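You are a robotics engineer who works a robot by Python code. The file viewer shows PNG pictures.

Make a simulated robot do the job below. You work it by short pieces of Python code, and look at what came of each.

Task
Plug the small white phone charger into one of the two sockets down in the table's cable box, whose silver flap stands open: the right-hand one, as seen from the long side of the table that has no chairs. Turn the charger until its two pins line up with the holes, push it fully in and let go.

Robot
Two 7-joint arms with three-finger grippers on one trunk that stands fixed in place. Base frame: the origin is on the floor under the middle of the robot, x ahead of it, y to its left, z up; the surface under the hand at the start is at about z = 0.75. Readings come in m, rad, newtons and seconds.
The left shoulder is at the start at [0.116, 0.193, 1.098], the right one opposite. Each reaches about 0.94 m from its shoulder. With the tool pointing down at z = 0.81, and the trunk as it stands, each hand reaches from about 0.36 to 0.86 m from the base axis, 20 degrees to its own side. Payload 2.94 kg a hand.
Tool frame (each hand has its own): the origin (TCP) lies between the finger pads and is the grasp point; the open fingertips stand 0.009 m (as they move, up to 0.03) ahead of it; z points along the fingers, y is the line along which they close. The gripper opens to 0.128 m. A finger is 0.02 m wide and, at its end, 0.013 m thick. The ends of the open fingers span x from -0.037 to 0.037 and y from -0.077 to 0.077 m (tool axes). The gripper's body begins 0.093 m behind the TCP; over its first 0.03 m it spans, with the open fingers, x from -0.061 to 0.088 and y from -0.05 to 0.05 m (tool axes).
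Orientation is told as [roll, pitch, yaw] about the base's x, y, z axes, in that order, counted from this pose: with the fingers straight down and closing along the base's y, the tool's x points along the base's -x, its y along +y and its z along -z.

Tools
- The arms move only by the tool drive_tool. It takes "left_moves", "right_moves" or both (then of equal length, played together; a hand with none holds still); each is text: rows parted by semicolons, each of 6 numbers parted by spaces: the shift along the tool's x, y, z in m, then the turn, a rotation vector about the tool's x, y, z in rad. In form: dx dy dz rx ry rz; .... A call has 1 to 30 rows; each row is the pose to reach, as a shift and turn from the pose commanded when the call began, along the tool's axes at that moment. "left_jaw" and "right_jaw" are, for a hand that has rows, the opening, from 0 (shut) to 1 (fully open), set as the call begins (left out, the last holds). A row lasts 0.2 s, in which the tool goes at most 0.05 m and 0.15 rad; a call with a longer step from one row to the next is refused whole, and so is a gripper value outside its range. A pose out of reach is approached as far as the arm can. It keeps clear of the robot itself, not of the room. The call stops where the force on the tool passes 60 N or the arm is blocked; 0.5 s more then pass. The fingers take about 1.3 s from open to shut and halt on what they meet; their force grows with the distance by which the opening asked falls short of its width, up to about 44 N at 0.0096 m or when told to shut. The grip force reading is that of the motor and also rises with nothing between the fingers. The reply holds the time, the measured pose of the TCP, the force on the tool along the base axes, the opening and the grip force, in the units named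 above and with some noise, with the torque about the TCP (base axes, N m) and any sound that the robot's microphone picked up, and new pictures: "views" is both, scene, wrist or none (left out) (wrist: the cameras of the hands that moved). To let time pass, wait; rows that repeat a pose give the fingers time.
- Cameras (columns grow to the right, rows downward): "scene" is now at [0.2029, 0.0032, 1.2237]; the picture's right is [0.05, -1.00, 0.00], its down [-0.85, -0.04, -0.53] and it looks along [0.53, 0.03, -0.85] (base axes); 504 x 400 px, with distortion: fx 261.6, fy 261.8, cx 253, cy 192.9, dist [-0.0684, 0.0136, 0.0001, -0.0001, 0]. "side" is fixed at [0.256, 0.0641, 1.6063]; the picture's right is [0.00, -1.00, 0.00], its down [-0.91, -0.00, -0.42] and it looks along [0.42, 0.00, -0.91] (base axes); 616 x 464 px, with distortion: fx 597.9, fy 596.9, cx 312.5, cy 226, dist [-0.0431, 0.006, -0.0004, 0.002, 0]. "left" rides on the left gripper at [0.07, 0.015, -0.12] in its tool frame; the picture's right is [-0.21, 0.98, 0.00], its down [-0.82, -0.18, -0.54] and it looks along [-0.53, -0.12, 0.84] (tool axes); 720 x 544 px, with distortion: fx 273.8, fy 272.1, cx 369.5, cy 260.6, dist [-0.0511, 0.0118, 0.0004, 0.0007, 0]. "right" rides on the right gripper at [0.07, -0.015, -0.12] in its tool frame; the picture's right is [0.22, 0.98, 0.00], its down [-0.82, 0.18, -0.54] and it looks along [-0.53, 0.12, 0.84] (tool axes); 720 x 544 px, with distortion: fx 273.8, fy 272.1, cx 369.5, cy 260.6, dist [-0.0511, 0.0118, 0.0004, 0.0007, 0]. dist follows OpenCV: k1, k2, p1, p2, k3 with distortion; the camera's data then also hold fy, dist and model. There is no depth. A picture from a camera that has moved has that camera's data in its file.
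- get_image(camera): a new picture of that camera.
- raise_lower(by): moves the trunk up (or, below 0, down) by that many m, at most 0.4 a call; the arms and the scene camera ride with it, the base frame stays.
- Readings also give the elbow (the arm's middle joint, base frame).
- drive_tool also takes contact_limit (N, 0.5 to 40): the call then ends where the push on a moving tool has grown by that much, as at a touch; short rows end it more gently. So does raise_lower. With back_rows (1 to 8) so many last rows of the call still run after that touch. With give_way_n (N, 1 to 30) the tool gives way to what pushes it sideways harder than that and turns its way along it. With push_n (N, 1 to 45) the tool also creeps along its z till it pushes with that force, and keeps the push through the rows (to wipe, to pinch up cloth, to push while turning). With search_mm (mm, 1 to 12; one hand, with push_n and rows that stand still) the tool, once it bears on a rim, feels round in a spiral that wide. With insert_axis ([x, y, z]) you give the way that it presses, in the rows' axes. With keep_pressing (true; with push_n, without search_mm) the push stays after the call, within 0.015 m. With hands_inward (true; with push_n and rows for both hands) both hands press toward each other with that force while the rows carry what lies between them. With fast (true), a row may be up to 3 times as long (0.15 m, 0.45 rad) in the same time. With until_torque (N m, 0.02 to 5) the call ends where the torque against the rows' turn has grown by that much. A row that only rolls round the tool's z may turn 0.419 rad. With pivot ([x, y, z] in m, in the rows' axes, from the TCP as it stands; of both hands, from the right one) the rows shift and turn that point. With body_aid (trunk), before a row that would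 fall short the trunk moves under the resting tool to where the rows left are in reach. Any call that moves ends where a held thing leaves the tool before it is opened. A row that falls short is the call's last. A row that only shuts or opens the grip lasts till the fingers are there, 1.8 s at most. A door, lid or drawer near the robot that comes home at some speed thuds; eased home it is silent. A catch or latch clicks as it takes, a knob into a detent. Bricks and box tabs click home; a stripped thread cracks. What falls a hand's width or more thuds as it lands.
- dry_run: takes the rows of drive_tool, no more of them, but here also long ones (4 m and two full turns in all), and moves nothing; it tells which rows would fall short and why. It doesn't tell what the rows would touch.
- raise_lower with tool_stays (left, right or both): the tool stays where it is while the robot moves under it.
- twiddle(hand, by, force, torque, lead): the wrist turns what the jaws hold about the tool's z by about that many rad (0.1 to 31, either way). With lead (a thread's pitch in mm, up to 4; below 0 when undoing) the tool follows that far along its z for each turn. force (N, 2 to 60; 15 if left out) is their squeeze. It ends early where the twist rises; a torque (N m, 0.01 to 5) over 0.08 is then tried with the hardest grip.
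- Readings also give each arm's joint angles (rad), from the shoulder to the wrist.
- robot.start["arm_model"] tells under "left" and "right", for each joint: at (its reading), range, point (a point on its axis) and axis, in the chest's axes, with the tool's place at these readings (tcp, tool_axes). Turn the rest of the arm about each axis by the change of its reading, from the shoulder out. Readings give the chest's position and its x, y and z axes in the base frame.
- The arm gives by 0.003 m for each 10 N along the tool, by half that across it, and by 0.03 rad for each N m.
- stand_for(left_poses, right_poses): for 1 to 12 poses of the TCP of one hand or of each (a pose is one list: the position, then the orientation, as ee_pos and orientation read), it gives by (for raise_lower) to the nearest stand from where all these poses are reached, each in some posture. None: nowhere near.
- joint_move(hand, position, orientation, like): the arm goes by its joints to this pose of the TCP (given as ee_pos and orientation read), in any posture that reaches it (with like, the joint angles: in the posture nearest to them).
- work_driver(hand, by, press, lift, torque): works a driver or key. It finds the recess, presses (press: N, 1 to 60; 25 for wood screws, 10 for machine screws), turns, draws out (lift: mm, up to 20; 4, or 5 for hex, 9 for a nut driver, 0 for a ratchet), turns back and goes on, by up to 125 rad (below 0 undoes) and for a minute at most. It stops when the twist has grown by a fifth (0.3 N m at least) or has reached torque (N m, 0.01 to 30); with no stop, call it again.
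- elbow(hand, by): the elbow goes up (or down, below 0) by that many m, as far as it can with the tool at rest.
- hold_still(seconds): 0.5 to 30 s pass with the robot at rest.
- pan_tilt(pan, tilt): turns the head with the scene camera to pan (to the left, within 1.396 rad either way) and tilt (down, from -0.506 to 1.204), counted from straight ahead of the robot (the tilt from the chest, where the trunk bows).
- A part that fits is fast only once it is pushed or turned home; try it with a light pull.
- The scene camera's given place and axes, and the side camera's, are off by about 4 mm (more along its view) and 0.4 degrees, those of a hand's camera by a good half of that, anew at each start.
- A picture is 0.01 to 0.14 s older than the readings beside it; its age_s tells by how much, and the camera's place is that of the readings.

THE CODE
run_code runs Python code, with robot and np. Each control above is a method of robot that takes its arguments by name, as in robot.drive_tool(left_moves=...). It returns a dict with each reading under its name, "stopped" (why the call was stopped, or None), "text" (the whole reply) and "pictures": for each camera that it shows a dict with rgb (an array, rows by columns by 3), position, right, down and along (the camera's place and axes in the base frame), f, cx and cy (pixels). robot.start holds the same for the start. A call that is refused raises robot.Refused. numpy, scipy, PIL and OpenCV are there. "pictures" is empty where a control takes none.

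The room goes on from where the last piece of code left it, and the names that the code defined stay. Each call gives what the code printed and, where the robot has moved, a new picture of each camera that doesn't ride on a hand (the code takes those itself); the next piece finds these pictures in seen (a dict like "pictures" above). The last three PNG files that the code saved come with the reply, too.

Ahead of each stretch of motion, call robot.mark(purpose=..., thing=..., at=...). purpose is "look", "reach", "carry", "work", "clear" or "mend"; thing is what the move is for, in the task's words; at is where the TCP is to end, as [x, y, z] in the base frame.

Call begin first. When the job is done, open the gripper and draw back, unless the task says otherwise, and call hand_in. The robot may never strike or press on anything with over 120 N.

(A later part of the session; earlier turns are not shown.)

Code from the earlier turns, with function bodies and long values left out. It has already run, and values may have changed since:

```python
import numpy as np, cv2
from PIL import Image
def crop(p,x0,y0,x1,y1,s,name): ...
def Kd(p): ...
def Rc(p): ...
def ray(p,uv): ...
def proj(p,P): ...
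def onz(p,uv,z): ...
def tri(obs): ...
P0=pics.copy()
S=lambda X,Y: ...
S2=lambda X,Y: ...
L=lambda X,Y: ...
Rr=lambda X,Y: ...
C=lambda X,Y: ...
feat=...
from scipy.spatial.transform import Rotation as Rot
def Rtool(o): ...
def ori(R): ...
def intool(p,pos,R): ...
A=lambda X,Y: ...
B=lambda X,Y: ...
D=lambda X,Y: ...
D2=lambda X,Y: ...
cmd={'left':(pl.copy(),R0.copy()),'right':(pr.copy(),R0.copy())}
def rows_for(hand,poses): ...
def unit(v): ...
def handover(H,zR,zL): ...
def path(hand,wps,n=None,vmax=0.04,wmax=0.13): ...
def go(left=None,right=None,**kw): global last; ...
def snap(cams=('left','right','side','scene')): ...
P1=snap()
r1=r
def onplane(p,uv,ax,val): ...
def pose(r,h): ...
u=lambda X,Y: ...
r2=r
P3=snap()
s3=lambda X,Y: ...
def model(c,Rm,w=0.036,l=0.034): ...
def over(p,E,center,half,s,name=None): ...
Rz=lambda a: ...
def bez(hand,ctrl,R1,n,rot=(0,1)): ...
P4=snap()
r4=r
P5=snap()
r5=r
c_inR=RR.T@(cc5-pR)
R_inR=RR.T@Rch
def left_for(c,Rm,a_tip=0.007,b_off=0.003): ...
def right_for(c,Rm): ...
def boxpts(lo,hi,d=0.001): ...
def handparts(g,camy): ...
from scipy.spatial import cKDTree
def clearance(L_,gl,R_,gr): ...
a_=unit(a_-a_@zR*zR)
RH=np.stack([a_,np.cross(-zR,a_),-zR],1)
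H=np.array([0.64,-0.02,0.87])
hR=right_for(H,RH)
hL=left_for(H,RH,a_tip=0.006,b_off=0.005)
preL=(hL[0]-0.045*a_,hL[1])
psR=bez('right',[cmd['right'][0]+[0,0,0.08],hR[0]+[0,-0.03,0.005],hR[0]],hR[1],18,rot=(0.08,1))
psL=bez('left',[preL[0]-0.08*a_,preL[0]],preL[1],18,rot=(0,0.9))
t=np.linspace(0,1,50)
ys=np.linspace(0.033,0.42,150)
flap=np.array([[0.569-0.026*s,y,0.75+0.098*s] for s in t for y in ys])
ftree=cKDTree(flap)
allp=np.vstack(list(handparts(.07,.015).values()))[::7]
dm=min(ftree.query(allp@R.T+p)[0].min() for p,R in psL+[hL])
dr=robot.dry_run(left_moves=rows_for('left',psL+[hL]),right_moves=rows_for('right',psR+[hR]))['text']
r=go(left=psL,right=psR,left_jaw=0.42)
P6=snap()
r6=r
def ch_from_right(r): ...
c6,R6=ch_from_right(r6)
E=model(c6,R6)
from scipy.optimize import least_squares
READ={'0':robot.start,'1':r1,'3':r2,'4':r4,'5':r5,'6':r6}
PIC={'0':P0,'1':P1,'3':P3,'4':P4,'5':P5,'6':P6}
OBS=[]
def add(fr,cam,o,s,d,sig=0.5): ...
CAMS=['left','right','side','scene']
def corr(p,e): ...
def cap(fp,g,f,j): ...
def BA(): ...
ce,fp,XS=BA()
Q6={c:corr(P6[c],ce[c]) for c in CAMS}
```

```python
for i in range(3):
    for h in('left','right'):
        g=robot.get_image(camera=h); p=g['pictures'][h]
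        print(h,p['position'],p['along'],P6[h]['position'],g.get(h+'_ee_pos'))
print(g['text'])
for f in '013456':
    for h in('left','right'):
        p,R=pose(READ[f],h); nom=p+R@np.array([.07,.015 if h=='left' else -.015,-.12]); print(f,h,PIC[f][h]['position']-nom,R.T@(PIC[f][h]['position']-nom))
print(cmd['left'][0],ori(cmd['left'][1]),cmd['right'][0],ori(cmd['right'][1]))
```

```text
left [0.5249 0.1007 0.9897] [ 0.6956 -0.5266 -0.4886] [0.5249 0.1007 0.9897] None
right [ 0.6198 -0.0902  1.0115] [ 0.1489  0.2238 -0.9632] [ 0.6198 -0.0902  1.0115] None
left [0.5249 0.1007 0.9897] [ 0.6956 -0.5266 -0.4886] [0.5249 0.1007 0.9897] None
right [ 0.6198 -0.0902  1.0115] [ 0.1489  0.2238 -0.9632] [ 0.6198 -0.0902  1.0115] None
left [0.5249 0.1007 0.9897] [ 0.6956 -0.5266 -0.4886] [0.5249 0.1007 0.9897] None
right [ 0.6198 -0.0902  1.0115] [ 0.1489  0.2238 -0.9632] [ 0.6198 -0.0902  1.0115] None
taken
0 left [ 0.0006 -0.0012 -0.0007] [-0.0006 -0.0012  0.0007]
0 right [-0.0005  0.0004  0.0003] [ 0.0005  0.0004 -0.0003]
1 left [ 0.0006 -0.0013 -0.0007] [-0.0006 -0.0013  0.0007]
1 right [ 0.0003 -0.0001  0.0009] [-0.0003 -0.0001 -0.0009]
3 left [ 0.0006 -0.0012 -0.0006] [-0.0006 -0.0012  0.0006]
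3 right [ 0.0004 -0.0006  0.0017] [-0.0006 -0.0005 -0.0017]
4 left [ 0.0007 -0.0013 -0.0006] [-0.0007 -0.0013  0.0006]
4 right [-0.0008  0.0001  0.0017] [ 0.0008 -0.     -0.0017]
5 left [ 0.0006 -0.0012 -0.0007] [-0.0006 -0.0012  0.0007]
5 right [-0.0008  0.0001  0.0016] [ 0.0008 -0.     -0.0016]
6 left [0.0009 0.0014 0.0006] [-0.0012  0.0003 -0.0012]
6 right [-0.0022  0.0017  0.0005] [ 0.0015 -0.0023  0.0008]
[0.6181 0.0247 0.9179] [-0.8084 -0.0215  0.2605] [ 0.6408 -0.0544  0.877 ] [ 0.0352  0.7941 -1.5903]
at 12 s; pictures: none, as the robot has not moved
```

```python
RAW_READ=dict(READ); RAW_PIC=dict(PIC)
MOUNT={}
for h in('left','right'):
    qs=[intool(RAW_PIC[f][h],*pose(RAW_READ[f],h)) for f in('06' if h=='left' else '01346')]
    MOUNT[h]=(np.array([.07,.015 if h=='left' else -.015,-.12]),Rot.from_matrix([Rc(q) for q in qs]).mean().as_matrix())
def hand_from_cam(p,h):
    R=Rc(p)@MOUNT[h][1].T; return p['position']-R@MOUNT[h][0],R
def cam_from_hand(p,h,ps):
    q=dict(p); q['position']=ps[0]+ps[1]@MOUNT[h][0]; q['right'],q['down'],q['along']=(ps[1]@MOUNT[h][1]).T; return q
def setH(k):
    global READ,PIC
    READ={f:dict(r) for f,r in RAW_READ.items()}; PIC={f:dict(p) for f,p in RAW_PIC.items()}
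    for f in READ:
        for h in('left','right'):
            if k==1:
                p,R=hand_from_cam(PIC[f][h],h); READ[f][h+'_ee_pos']=p; READ[f][h+'_orientation']=ori(R)
            else: PIC[f][h]=cam_from_hand(PIC[f][h],h,pose(READ[f],h))
OBS[:]=[o for o in OBS if not(o[0]=='6' and o[2]=='left.f1.2')]
for k in(2,1):
    print('--- H',k); setH(k); ce,fp,XS=BA()
```

```text
--- H 2
chi2 84.92358870755308 164
left [ 0.      0.0007  0.0011  0.0009 -0.0038 -0.0041] [0.0003 0.0004 0.0006 0.0017 0.0018 0.0013]
right [ 0.     -0.0013  0.0007 -0.0022  0.0017 -0.0023] [0.0002 0.0004 0.0006 0.0017 0.0015 0.0011]
side [-0.0002  0.0011 -0.0018  0.0003 -0.0012 -0.0017] [0.0012 0.0011 0.001  0.0014 0.0016 0.0012]
scene [-0.0014  0.0013  0.0042 -0.0009  0.001   0.0052] [0.0022 0.0023 0.0024 0.0037 0.0035 0.0029]
fp [ 0.0347 -0.0951  0.0555  0.0363  0.0137  0.0106  0.027  -0.001  -0.0002] {'right.f1.2': -0.0016, 'right.f1.3': -0.0008, 'right.f2.2': -0.002, 'right.f2.3': -0.0012, 'right.th.2': 0.0006, 'right.th.3': 0.0005}
Ls_hole_l [0.6247 0.3596 0.6715] [0.0008 0.0008 0.0016]
Ls_hole_r [0.6247 0.3405 0.6714] [0.0008 0.0007 0.0015]
Rs_hole_l [0.6245 0.2494 0.6716] [0.0006 0.0006 0.0011]
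Rs_hole_r [0.6245 0.23   0.6722] [0.0006 0.0006 0.0011]
frame_far_l [0.6906 0.4326 0.7479] [0.0019 0.0014 0.0032]
frame_far_r [0.6903 0.0205 0.7504] [0.0007 0.0007 0.0013]
frame_near_l [0.5504 0.4327 0.7462] [0.0011 0.0012 0.0029]
frame_near_r [0.5504 0.0209 0.7495] [0.0005 0.0005 0.001 ]
post_l [0.6653 0.4083 0.7435] [0.001  0.001  0.0017]
post_r [0.6646 0.0441 0.7442] [0.0005 0.0006 0.001 ]
('0', 'left', 'frame_near_r') [-0.1811  1.0238]
('6', 'right', 'right.f1.2') [ 0.3409 -1.8649]
('0', 'right', 'right.f2.3') [ 1.0611 -0.281 ]
('0', 'right', 'right.th.3') [ 1.3983 -0.5493]
--- H 1
chi2 95.85279078597492 164
left [-0.0004  0.0003 -0.0003  0.0019 -0.0027 -0.0033] [0.0003 0.0004 0.0006 0.0017 0.0018 0.0013]
right [ 0.0001 -0.002  -0.0007 -0.0039  0.003  -0.002 ] [0.0002 0.0004 0.0006 0.0017 0.0015 0.0011]
side [ 0.0022  0.002   0.0015  0.001  -0.0048 -0.0013] [0.0012 0.0011 0.001  0.0014 0.0016 0.0012]
scene [-0.0017  0.0011  0.0045 -0.0001 -0.0003  0.0063] [0.0022 0.0023 0.0024 0.0037 0.0035 0.0029]
fp [ 0.0357 -0.0941  0.0538  0.0362  0.0139  0.0116  0.027  -0.0011 -0.0002] {'right.f1.2': -0.0018, 'right.f1.3': -0.0009, 'right.f2.2': -0.0021, 'right.f2.3': -0.0012, 'right.th.2': 0.0008, 'right.th.3': 0.0008}
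Ls_hole_l [0.623  0.3588 0.6755] [0.0008 0.0008 0.0015]
Ls_hole_r [0.6231 0.3397 0.6754] [0.0008 0.0007 0.0015]
Rs_hole_l [0.6231 0.2493 0.6753] [0.0006 0.0006 0.0011]
Rs_hole_r [0.6232 0.23   0.6758] [0.0006 0.0006 0.0011]
frame_far_l [0.6884 0.4311 0.7517] [0.0019 0.0014 0.0032]
frame_far_r [0.6899 0.0217 0.7516] [0.0007 0.0007 0.0013]
frame_near_l [0.5492 0.431  0.7501] [0.001  0.0012 0.0029]
frame_near_r [0.5495 0.0217 0.7515] [0.0005 0.0005 0.001 ]
post_l [0.6632 0.4069 0.7475] [0.001  0.001  0.0017]
post_r [0.6638 0.045  0.7461] [0.0005 0.0006 0.001 ]
('6', 'right', 'right.f1.2') [ 0.2725 -1.7198]
('6', 'left', 'right.th.2') [ 0.056  -1.1863]
('0', 'right', 'right.th.3') [ 1.1608 -0.4661]
at 12 s; pictures: none, as the robot has not moved
```

```python
px=lambda o,s,X,Y:np.array([o[0]+X/s-.5,o[1]+Y/s-.5])
for k in(1,2):
    setH(k)
    import io,contextlib
    with contextlib.redirect_stdout(io.StringIO()): ce,fp,XS=BA()
    Q6={c:corr(PIC['6'][c],ce[c]) for c in CAMS}
    U,e=tri([(Q6['left'],px((322,164),9,475,547)),(Q6['right'],px((314,142),8,478,208))])
    print(k,'usb in model frame',R6.T@(U-c6),e)
    qc=intool(Q6['right'],c6,R6); zc=(R6.T@(U-c6))[2]
    for X,Y in[(352,866),(595,865),(386,208),(571,208)]: print(onz(qc,px((314,142),8,X,Y),zc))
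    ql=intool(Q6['left'],c6,R6); xa=(R6.T@(U-c6))[0]
    for X,Y in[(214,400),(739,400),(224,680),(721,680),(300,368),(650,368)]: print(' L',onplane(ql,px((322,164),9,X,Y),0,xa+(0.003 if Y!=368 else 0)))
    p,R=pose(READ['6'],'left'); print('left tcp in model',R6.T@(p-c6),'cmd',R6.T@(cmd['left'][0]-c6))
    Q5=corr(PIC['5']['right'],ce['right']); p5,R5=pose(READ['5'],'right'); p6,R6r=pose(READ['6'],'right'); print('usb on table',p5+R5@R6r.T@(U-p6))
```

```text
1 usb in model frame [-0.0196 -0.0001 -0.0003] [array([-0.1, -0.6]), array([ 0.7, -0.4])]
[ 0.0317 -0.0099 -0.0003]
[ 0.0316  0.0092 -0.0003]
[-0.0194 -0.0066 -0.0003]
[-0.0194  0.0057 -0.0003]
 L [-0.0166 -0.0103  0.0193]
 L [-0.0166 -0.0104 -0.02  ]
 L [-0.0166  0.0135  0.0195]
 L [-0.0166  0.0134 -0.0202]
 L [-0.0196 -0.014   0.0126]
 L [-0.0196 -0.0141 -0.013 ]
left tcp in model [-0.0704 -0.0079  0.0016] cmd [-0.0696 -0.0086  0.0013]
usb on table [ 0.5708 -0.1345  0.7705]
2 usb in model frame [-0.0167  0.0011  0.0001] [array([-0. , -0.1]), array([ 0.1, -0. ])]
[ 0.0343 -0.0083  0.0001]
[0.0341 0.0107 0.0001]
[-0.0166 -0.0051  0.0001]
[-0.0167  0.0072  0.0001]
 L [-0.0137 -0.0096  0.0198]
 L [-0.0137 -0.0098 -0.0197]
 L [-0.0137  0.0144  0.02  ]
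 L [-0.0137  0.0141 -0.0199]
 L [-0.0167 -0.0133  0.0131]
 L [-0.0167 -0.0134 -0.0126]
left tcp in model [-0.0692 -0.0089  0.0022] cmd [-0.0696 -0.0086  0.0013]
usb on table [ 0.5728 -0.1346  0.7686]
at 12 s; pictures: none, as the robot has not moved
```

```python
c6=c6+R6@np.array([0.0003,0.0011,0.0001])
p,R=pose(r6,'right'); c_inR=R.T@(c6-p)
hL=left_for(c6,R6,a_tip=0.006,b_off=0.0045)
def snap2(r):
    P=snap(); Q={}
    for c in CAMS:
        q=cam_from_hand(P[c],c,pose(r,c)) if c in('left','right') else P[c]
        Q[c]=corr(q,ce[c])
    return P,Q
robot.mark(purpose='reach',thing='phone charger (in the right hand)',at=list(hL[0]))
r=go(left=bez('left',[hL[0]],hL[1],7),contact_limit=6)
r7=r; P7,Q7=snap2(r)
c7,R7=ch_from_right(r7); E=model(c7,R7,w=0.038)
over(Q7['right'],[],c7,150,3,'a.png');over(Q7['left'],[],c7,130,4,'b.png');over(Q7['side'],[],c7,60,8,'c.png');
```

```text
left max step 0.00828823142499819 0.0007467455916079393
t: 14.4
left_ee_pos: [0.6279, -0.009, 0.887]
left_orientation: [-0.806, -0.017, 0.26]
left_wrist_force: [0.6, 0.0, 0.0]
left_moment: [0.0, 0.04, -0.02]
left_gripper_width: 0.0541
left_grasp_force: 0.1
left_joint angles: [1.37, 0.972, -0.583, 1.855, 1.475, -1.117, 1.208]
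left_elbow: [0.3749, 0.4058, 0.9583]
right_ee_pos: [0.6416, -0.0558, 0.8775]
right_orientation: [0.034, 0.793, -1.588]
right_wrist_force: [-0.5, 0.1, 0.5]
right_moment: [-0.01, 0.0, -0.02]
right_gripper_width: 0.0354
right_grasp_force: 24.2
right_joint angles: [1.539, 1.187, -0.878, 1.67, -1.182, 1.031, -0.887]
right_elbow: [0.3726, -0.444, 1.0331]
left joints allow a turn about the tool's z of: [4.189, -1.745]
trunk travel left (down, up): [-0.31, 0.237]
chest position: [0.0722, -0.0001, 1.1066]
chest axes: [[0.8284, 0.0, -0.5602], [0.0, 1.0, 0.0], [0.5602, 0.0, 0.8284]]
head pan, tilt: [0.047, 1.014]
crop origin 223 48 scale 3
crop origin 246 114 scale 4
crop origin 315 137 scale 8
at 14 s; pictures: scene, side, a.png, b.png, c.png
```

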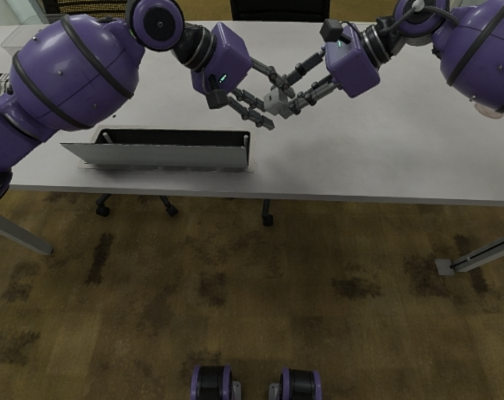

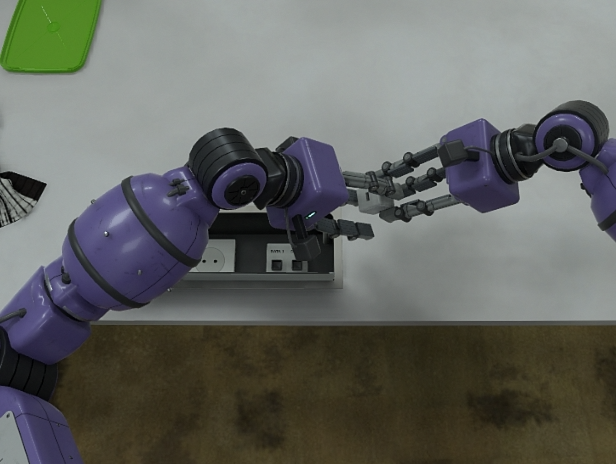

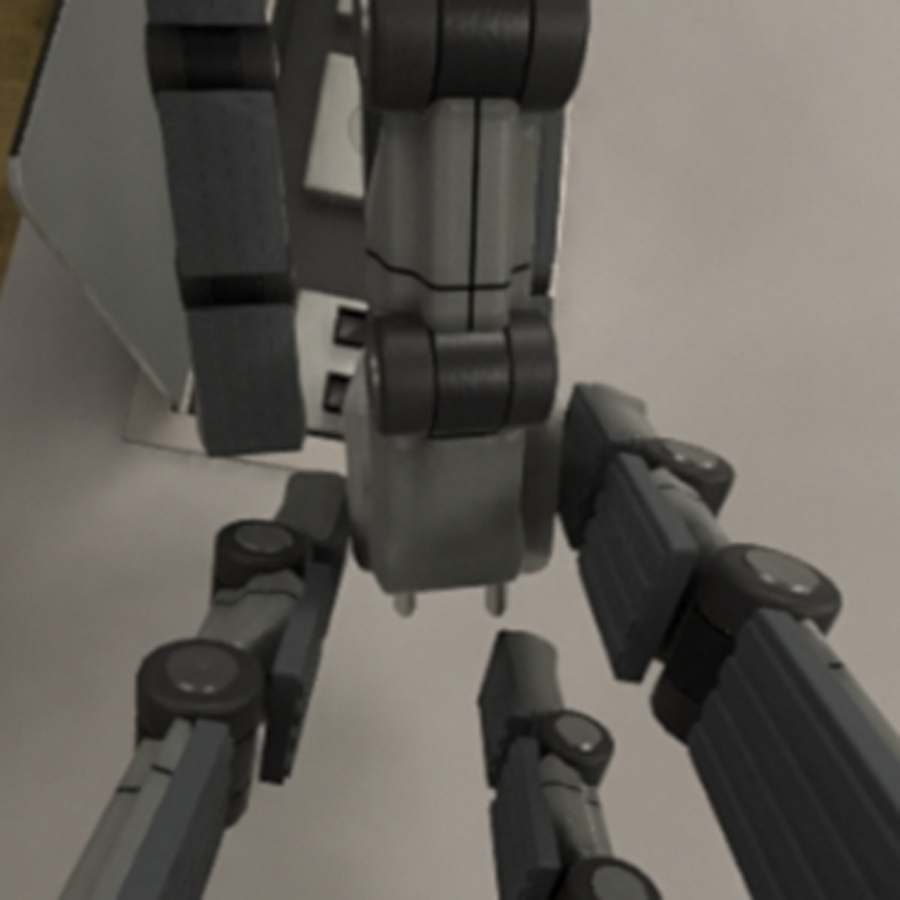

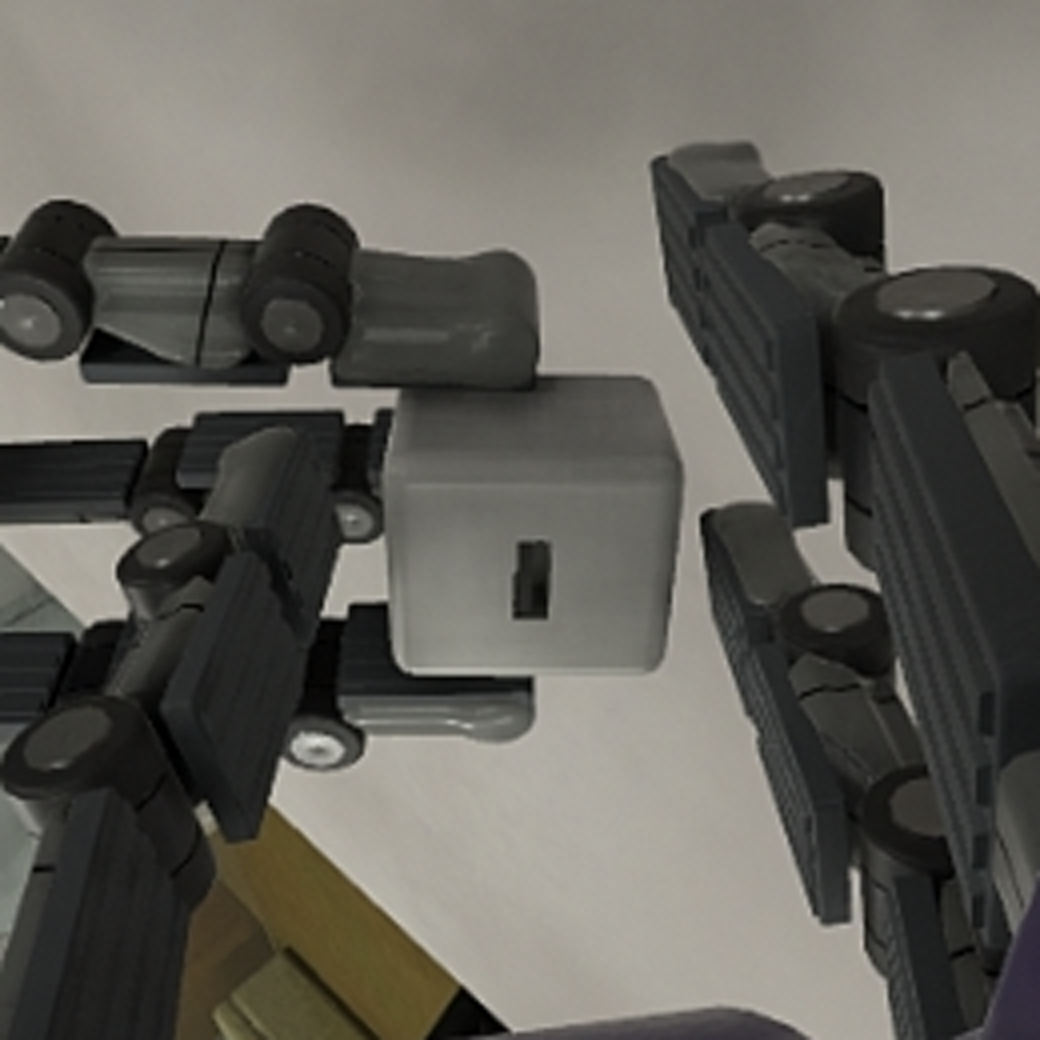

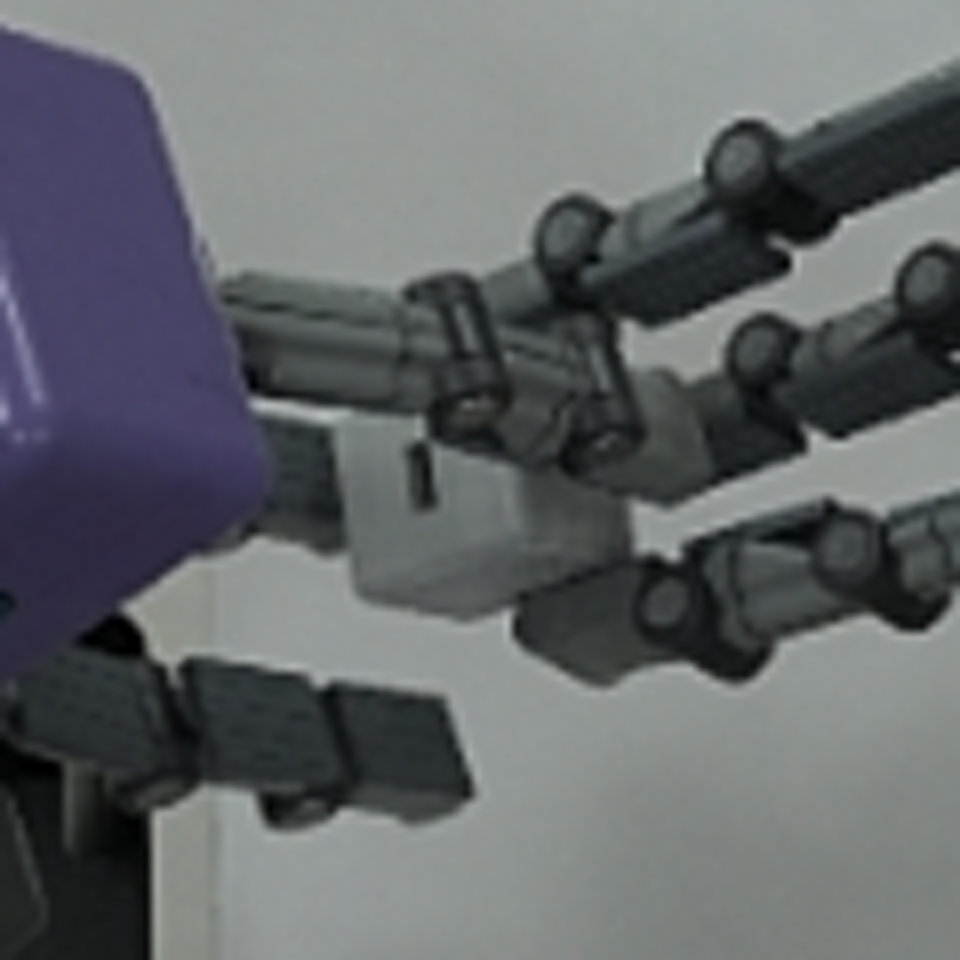

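```python
r=go(left=[cmd['left']]*2,left_jaw=0.17)
r8=r; P8,Q8=snap2(r)
over(Q8['right'],[],c7,150,3,'a.png');crop(P8['left'],246,114,506,374,4,'b.png');over(Q8['side'],[],c7,60,8,'c.png');
```

```text
t: 15.3
left_ee_pos: [0.6279, -0.0089, 0.8866]
left_orientation: [-0.807, -0.015, 0.27]
left_wrist_force: [-0.8, 1.1, -0.1]
left_mean force: [0.01, 0.33, -0.12]
left_moment: [0.05, 0.09, 0.1]
left_gripper_width: 0.0395
left_grasp_force: 43.9
left_joint angles: [1.368, 0.974, -0.585, 1.861, 1.464, -1.115, 1.225]
left_elbow: [0.3749, 0.4058, 0.9583]
right_ee_pos: [0.6417, -0.0561, 0.8777]
right_orientation: [0.038, 0.794, -1.587]
right_wrist_force: [-0.1, -1.4, 0.5]
right_mean force: [0.32, -0.05, -0.32]
right_moment: [-0.01, -0.08, -0.08]
right_gripper_width: 0.0354
right_grasp_force: 23.7
right_joint angles: [1.538, 1.189, -0.878, 1.672, -1.183, 1.028, -0.885]
right_elbow: [0.3719, -0.4456, 1.0378]
left joints allow a turn about the tool's z of: [4.189, -1.745]
trunk travel left (down, up): [-0.31, 0.237]
chest position: [0.0722, -0.0001, 1.1066]
chest axes: [[0.8283, 0.0, -0.5602], [0.0, 1.0, 0.0], [0.5602, 0.0, 0.8283]]
head pan, tilt: [0.047, 1.014]
crop origin 222 47 scale 3
crop origin 315 137 scale 8
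at 15 s; pictures: scene, side, a.png, b.png, c.png
```

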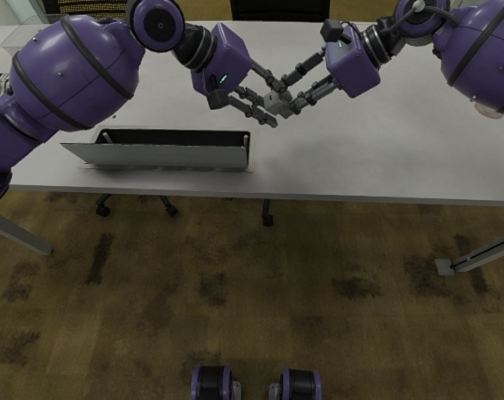

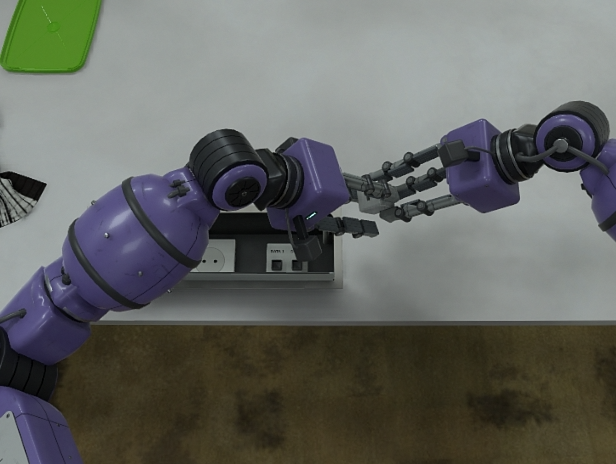

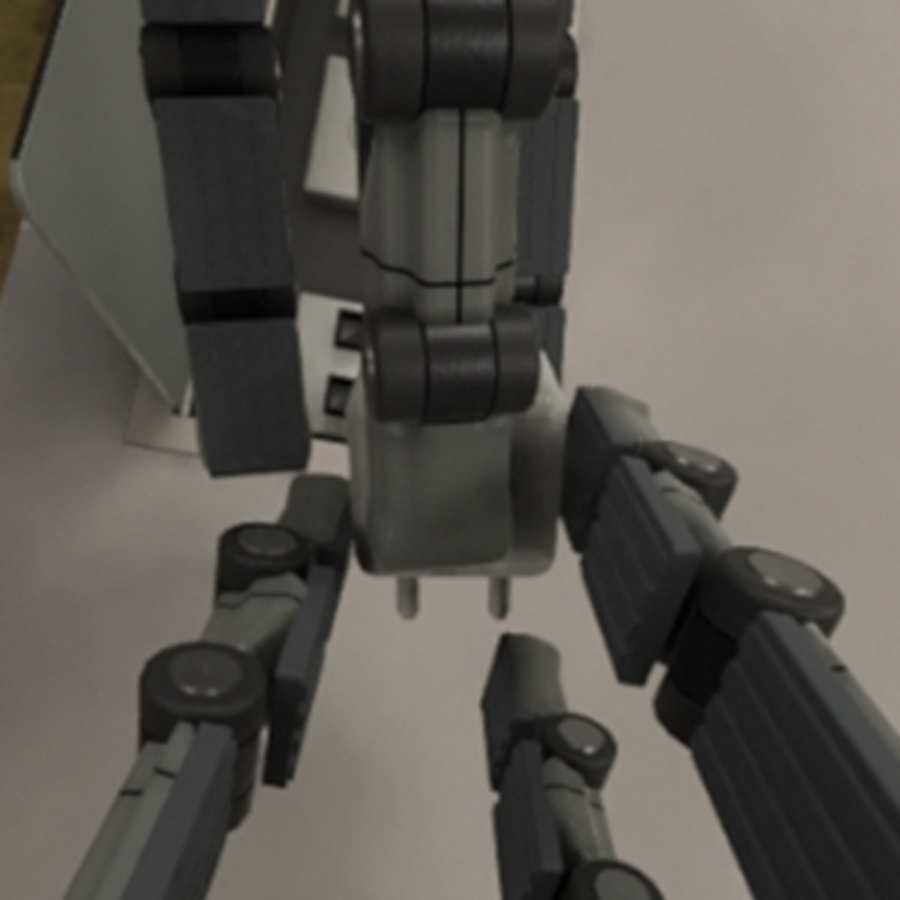

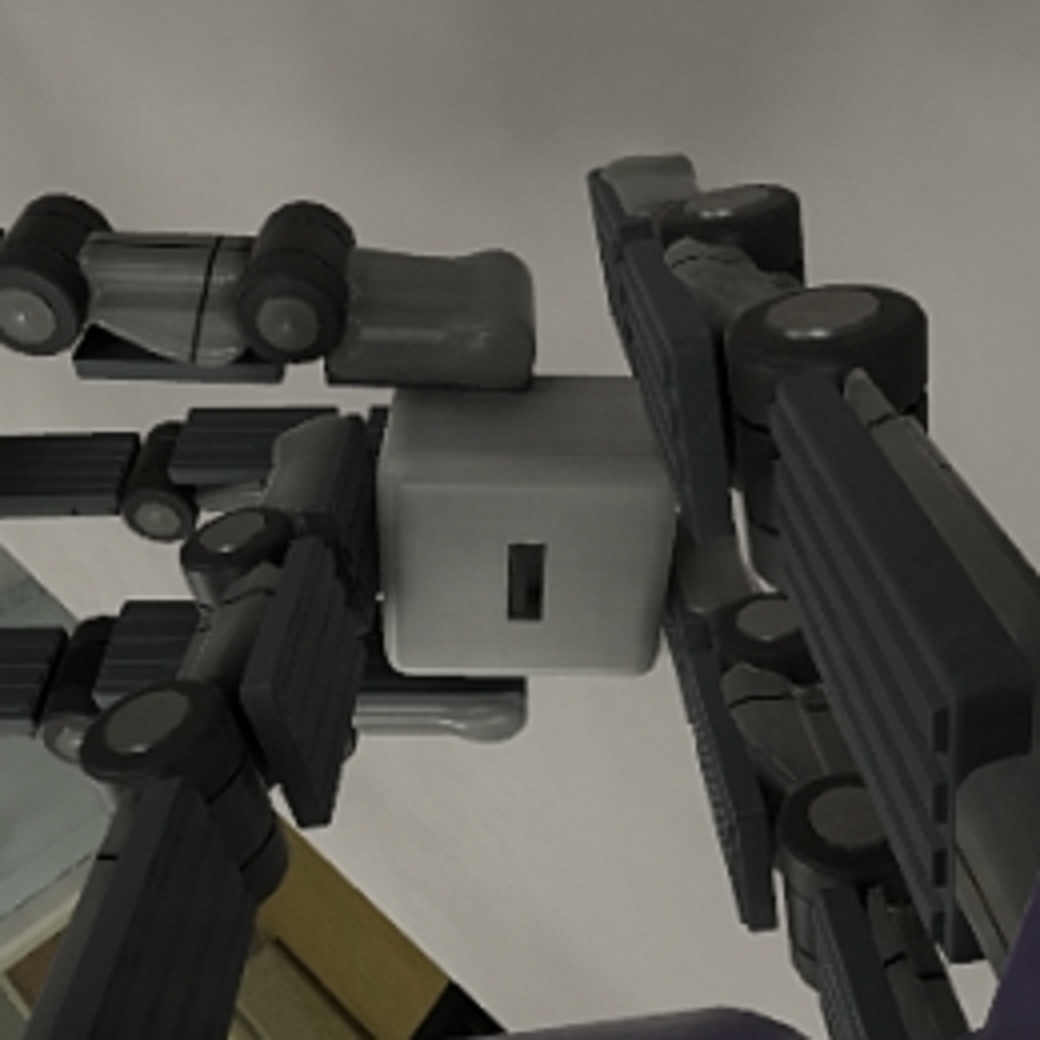

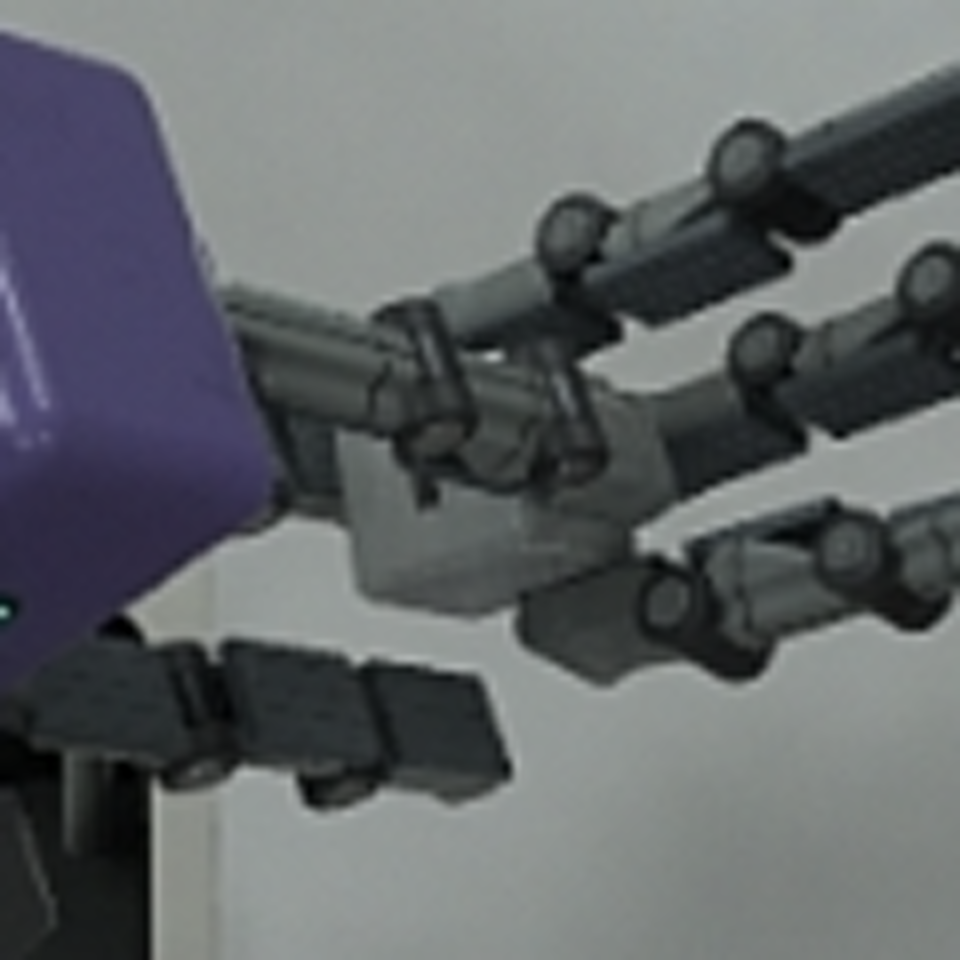

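```python
c8,R8=ch_from_right(r8); p,R=pose(r8,'left'); c_inL=R.T@(c8-p); R_inL=R.T@R8
print(c_inL,R_inL)
back=(cmd['right'][0]-0.07*cmd['right'][1][:,2],cmd['right'][1])
robot.mark(purpose='clear',thing='phone charger (now in the left hand)',at=list(back[0]))
r=go(right=[cmd['right']]*2+bez('right',[back[0]],back[1],5),right_jaw=0.46)
r9=r; P9,Q9=snap2(r)
def ch_from_left(r):
    p,R=pose(r,'left'); return p+R@c_inL,R@R_inL
def model(c,Rm,w=0.037,l=0.034,h=0.040):
    E=[]
    V=np.array([[i*l/2,j*w/2,k*h/2] for i in(-1,1) for j in(-1,1) for k in(-1,1)])
    for i in range(8):
        for j in range(i):
            if bin(i^j).count('1')==1: E.append((V[i],V[j]))
    for s in(-1,1): E.append((np.array([l/2,s*.0095,0]),np.array([l/2+.019,s*.0095,0])))
    E.append((np.array([-l/2,-.006,0]),np.array([-l/2,.006,0])))
    return [(c+Rm@a,c+Rm@b) for a,b in E]
c9,R9=ch_from_left(r9); E=model(c9,R9)
over(Q9['right'],E,c9,50,9,'a.png');over(Q9['left'],E,c9,70,7,'b.png')
a=over(Q9['side'],E,c9,35,10); b=over(Q9['scene'],E,c9,25,14); Image.fromarray(np.hstack([a,b])).save('c.png')
```

```text
[-0.0098  0.0003  0.0228] [[ 0.0001 -0.9737  0.2278]
 [-0.0021 -0.2278 -0.9737]
 [ 1.     -0.0004 -0.0021]]
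right max step 0.017906976744186075 0.0
t: 18.2
left_ee_pos: [0.6279, -0.0091, 0.8869]
left_orientation: [-0.807, -0.017, 0.268]
left_wrist_force: [-0.2, 0.8, 0.0]
left_moment: [0.02, 0.01, 0.07]
left_gripper_width: 0.0395
left_grasp_force: 43.9
left_joint angles: [1.368, 0.974, -0.585, 1.861, 1.464, -1.115, 1.222]
left_elbow: [0.3749, 0.4058, 0.9583]
right_ee_pos: [0.6376, -0.1056, 0.9249]
right_orientation: [0.038, 0.794, -1.587]
right_wrist_force: [-0.1, -0.1, 0.6]
right_moment: [-0.02, 0.02, -0.02]
right_gripper_width: 0.0589
right_grasp_force: 0.1
right_joint angles: [1.534, 1.302, -0.799, 1.679, -1.077, 1.122, -0.932]
right_elbow: [0.3504, -0.4715, 1.0621]
right joints allow a turn about the tool's z of: [0.698, -2.094]
trunk travel left (down, up): [-0.31, 0.237]
chest position: [0.0722, -0.0002, 1.1066]
chest axes: [[0.8283, 0.0, -0.5602], [0.0, 1.0, 0.0001], [0.5602, -0.0001, 0.8283]]
head pan, tilt: [0.047, 1.014]
crop origin 323 116 scale 9
crop origin 305 174 scale 7
crop origin 340 161 scale 10
crop origin 250 75 scale 14
at 18 s; pictures: scene, side, a.png, b.png, c.png
```

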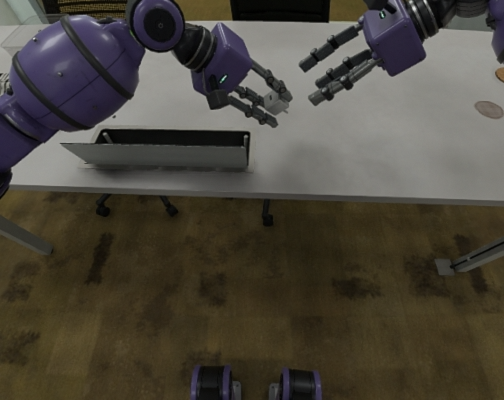

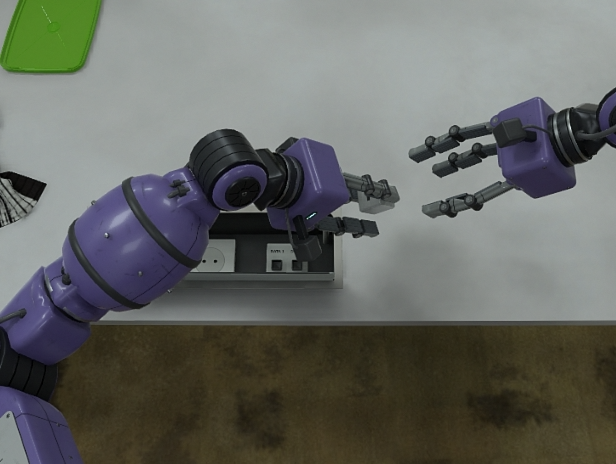

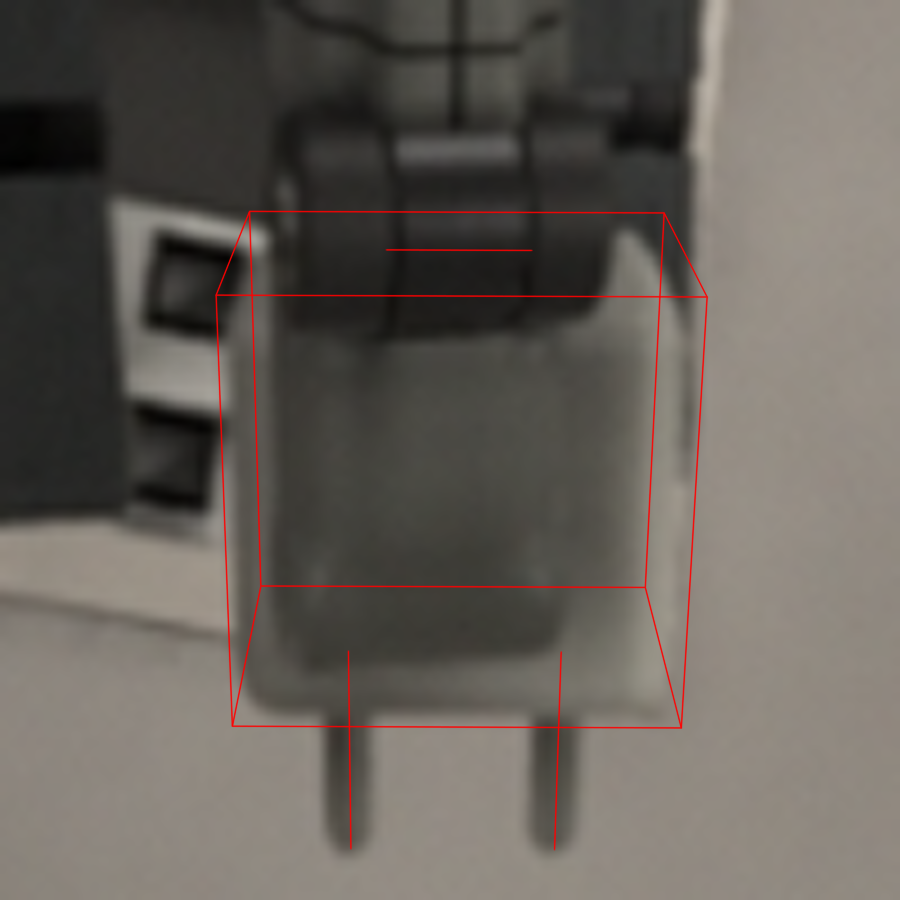

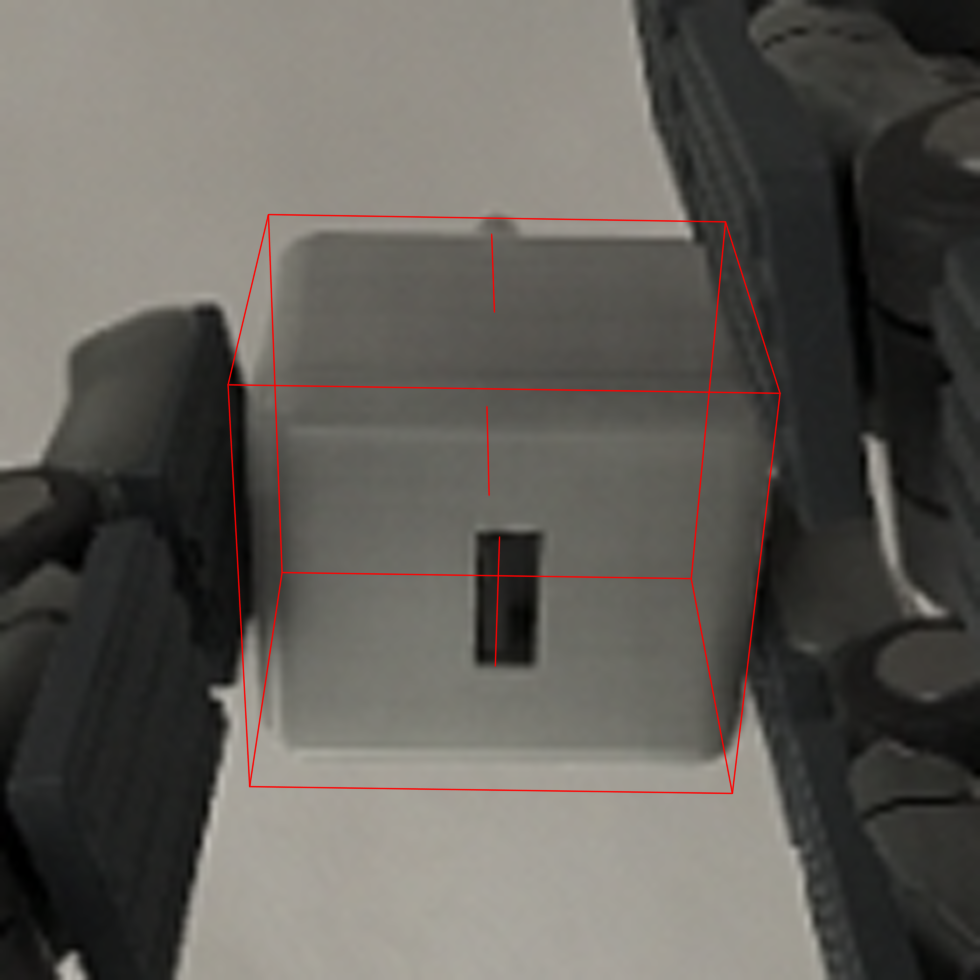

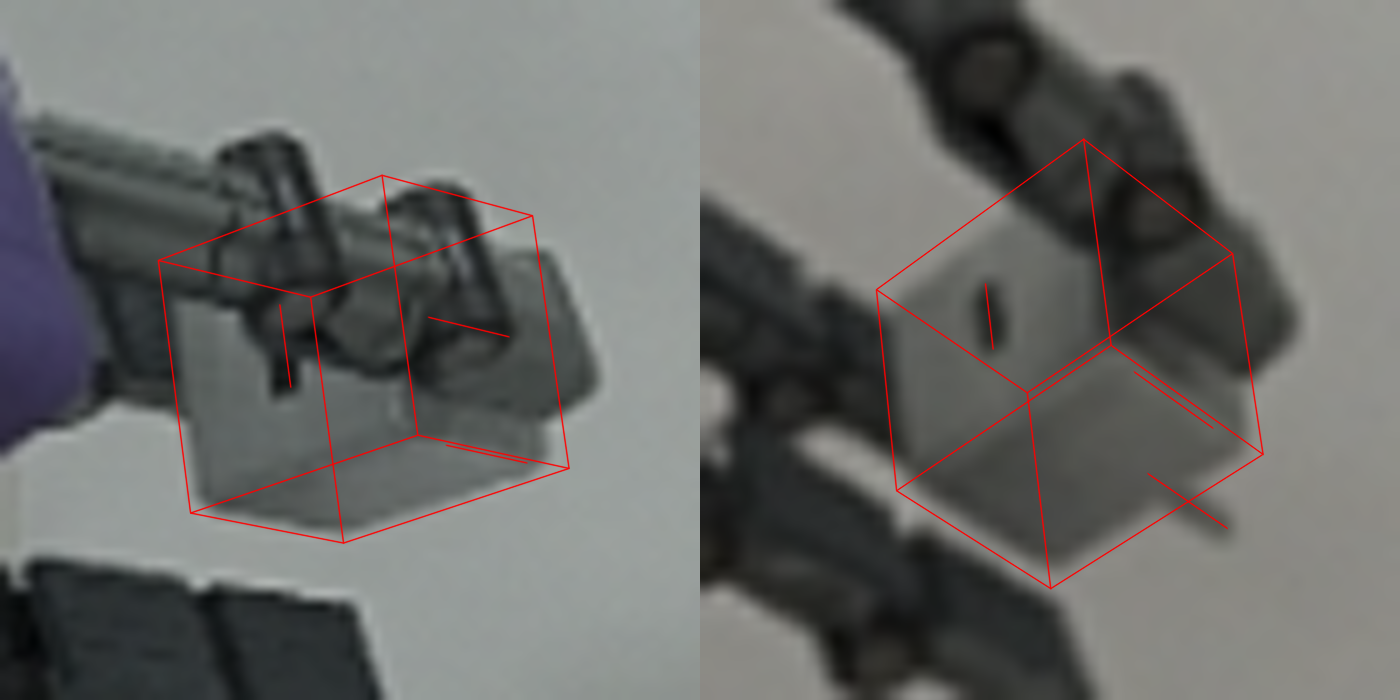

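```python
c_inL=c_inL-0.0005*R_inL[:,2]
def leftpose(c,Rm):
    R=Rm@R_inL.T; return c-R@c_inL,R
Rin=np.stack([[0,0,-1.],[0,-1.,0],[-1.,0,0]],1); print(np.linalg.det(Rin))
SK=(XS['Rs_hole_l']+XS['Rs_hole_r'])/2; print(SK)
hov=leftpose(SK+[0,0,0.036+0.085],Rin); print(hov[0],ori(hov[1]))
ps=bez('left',[cmd['left'][0]+[0.01,0.08,0.005],hov[0]+[0.005,-0.02,0.075],hov[0]],hov[1],17,rot=(0,0.88))
allp=np.vstack(list(handparts(.04,.015).values()))[::7]
dm=[round(ftree.query(allp@R.T+p)[0].min(),3) for p,R in ps+[leftpose(SK+[0,0,0.017],Rin)]]; print(dm)
dr=robot.dry_run(left_moves=rows_for('left',ps+[leftpose(SK+[0,0,0.017],Rin)]))['text']; print(dr)
assert min(dm[:-1])>0.02 and 'every row' in dr
robot.mark(purpose='carry',thing='phone charger to the right-hand socket',at=list(hov[0]))
r=go(left=ps)
r10=r; P10,Q10=snap2(r)
crop(P10['left'],160,20,600,400,3,'a.png'); crop(P10['right'],200,0,520,240,4,'b.png'); crop(P10['side'],130,130,330,300,5,'c.png')
```

```text
1.0
[0.6245 0.2397 0.6719]
[0.6214 0.2492 0.8157] [ 0.0021 -0.0001 -1.3409]
left max step 0.02140000311931546 0.14968063138236623
[np.float64(0.045), np.float64(0.046), np.float64(0.05), np.float64(0.054), np.float64(0.056), np.float64(0.059), np.float64(0.062), np.float64(0.063), np.float64(0.057), np.float64(0.052), np.float64(0.047), np.float64(0.042), np.float64(0.038), np.float64(0.033), np.float64(0.029), np.float64(0.026), np.float64(0.025), np.float64(0.009)]
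every row is in reach
t: 21.8
left_ee_pos: [0.6226, 0.2478, 0.8167]
left_orientation: [0.001, 0.004, -1.339]
left_wrist_force: [0.4, -0.7, -0.8]
left_moment: [0.01, 0.04, 0.0]
left_gripper_width: 0.0395
left_grasp_force: 44.2
left_joint angles: [1.487, 1.232, -0.808, 1.696, 1.4, -1.639, -0.572]
left_elbow: [0.3579, 0.4584, 1.035]
right_ee_pos: [0.6375, -0.1055, 0.9247]
right_orientation: [0.038, 0.794, -1.587]
right_wrist_force: [-0.4, 0.1, 0.9]
right_moment: [-0.01, -0.03, 0.01]
right_gripper_width: 0.0589
right_grasp_force: 0.1
right_joint angles: [1.536, 1.302, -0.798, 1.679, -1.077, 1.124, -0.932]
right_elbow: [0.3511, -0.4692, 1.0626]
left joints allow a turn about the tool's z of: [2.443, -3.665]
trunk travel left (down, up): [-0.31, 0.237]
chest position: [0.0713, 0.0005, 1.1073]
chest axes: [[0.8281, 0.0, -0.5605], [0.0, 1.0, -0.0001], [0.5605, 0.0001, 0.8281]]
head pan, tilt: [0.047, 1.014]
at 22 s; pictures: scene, side, a.png, b.png, c.png
```

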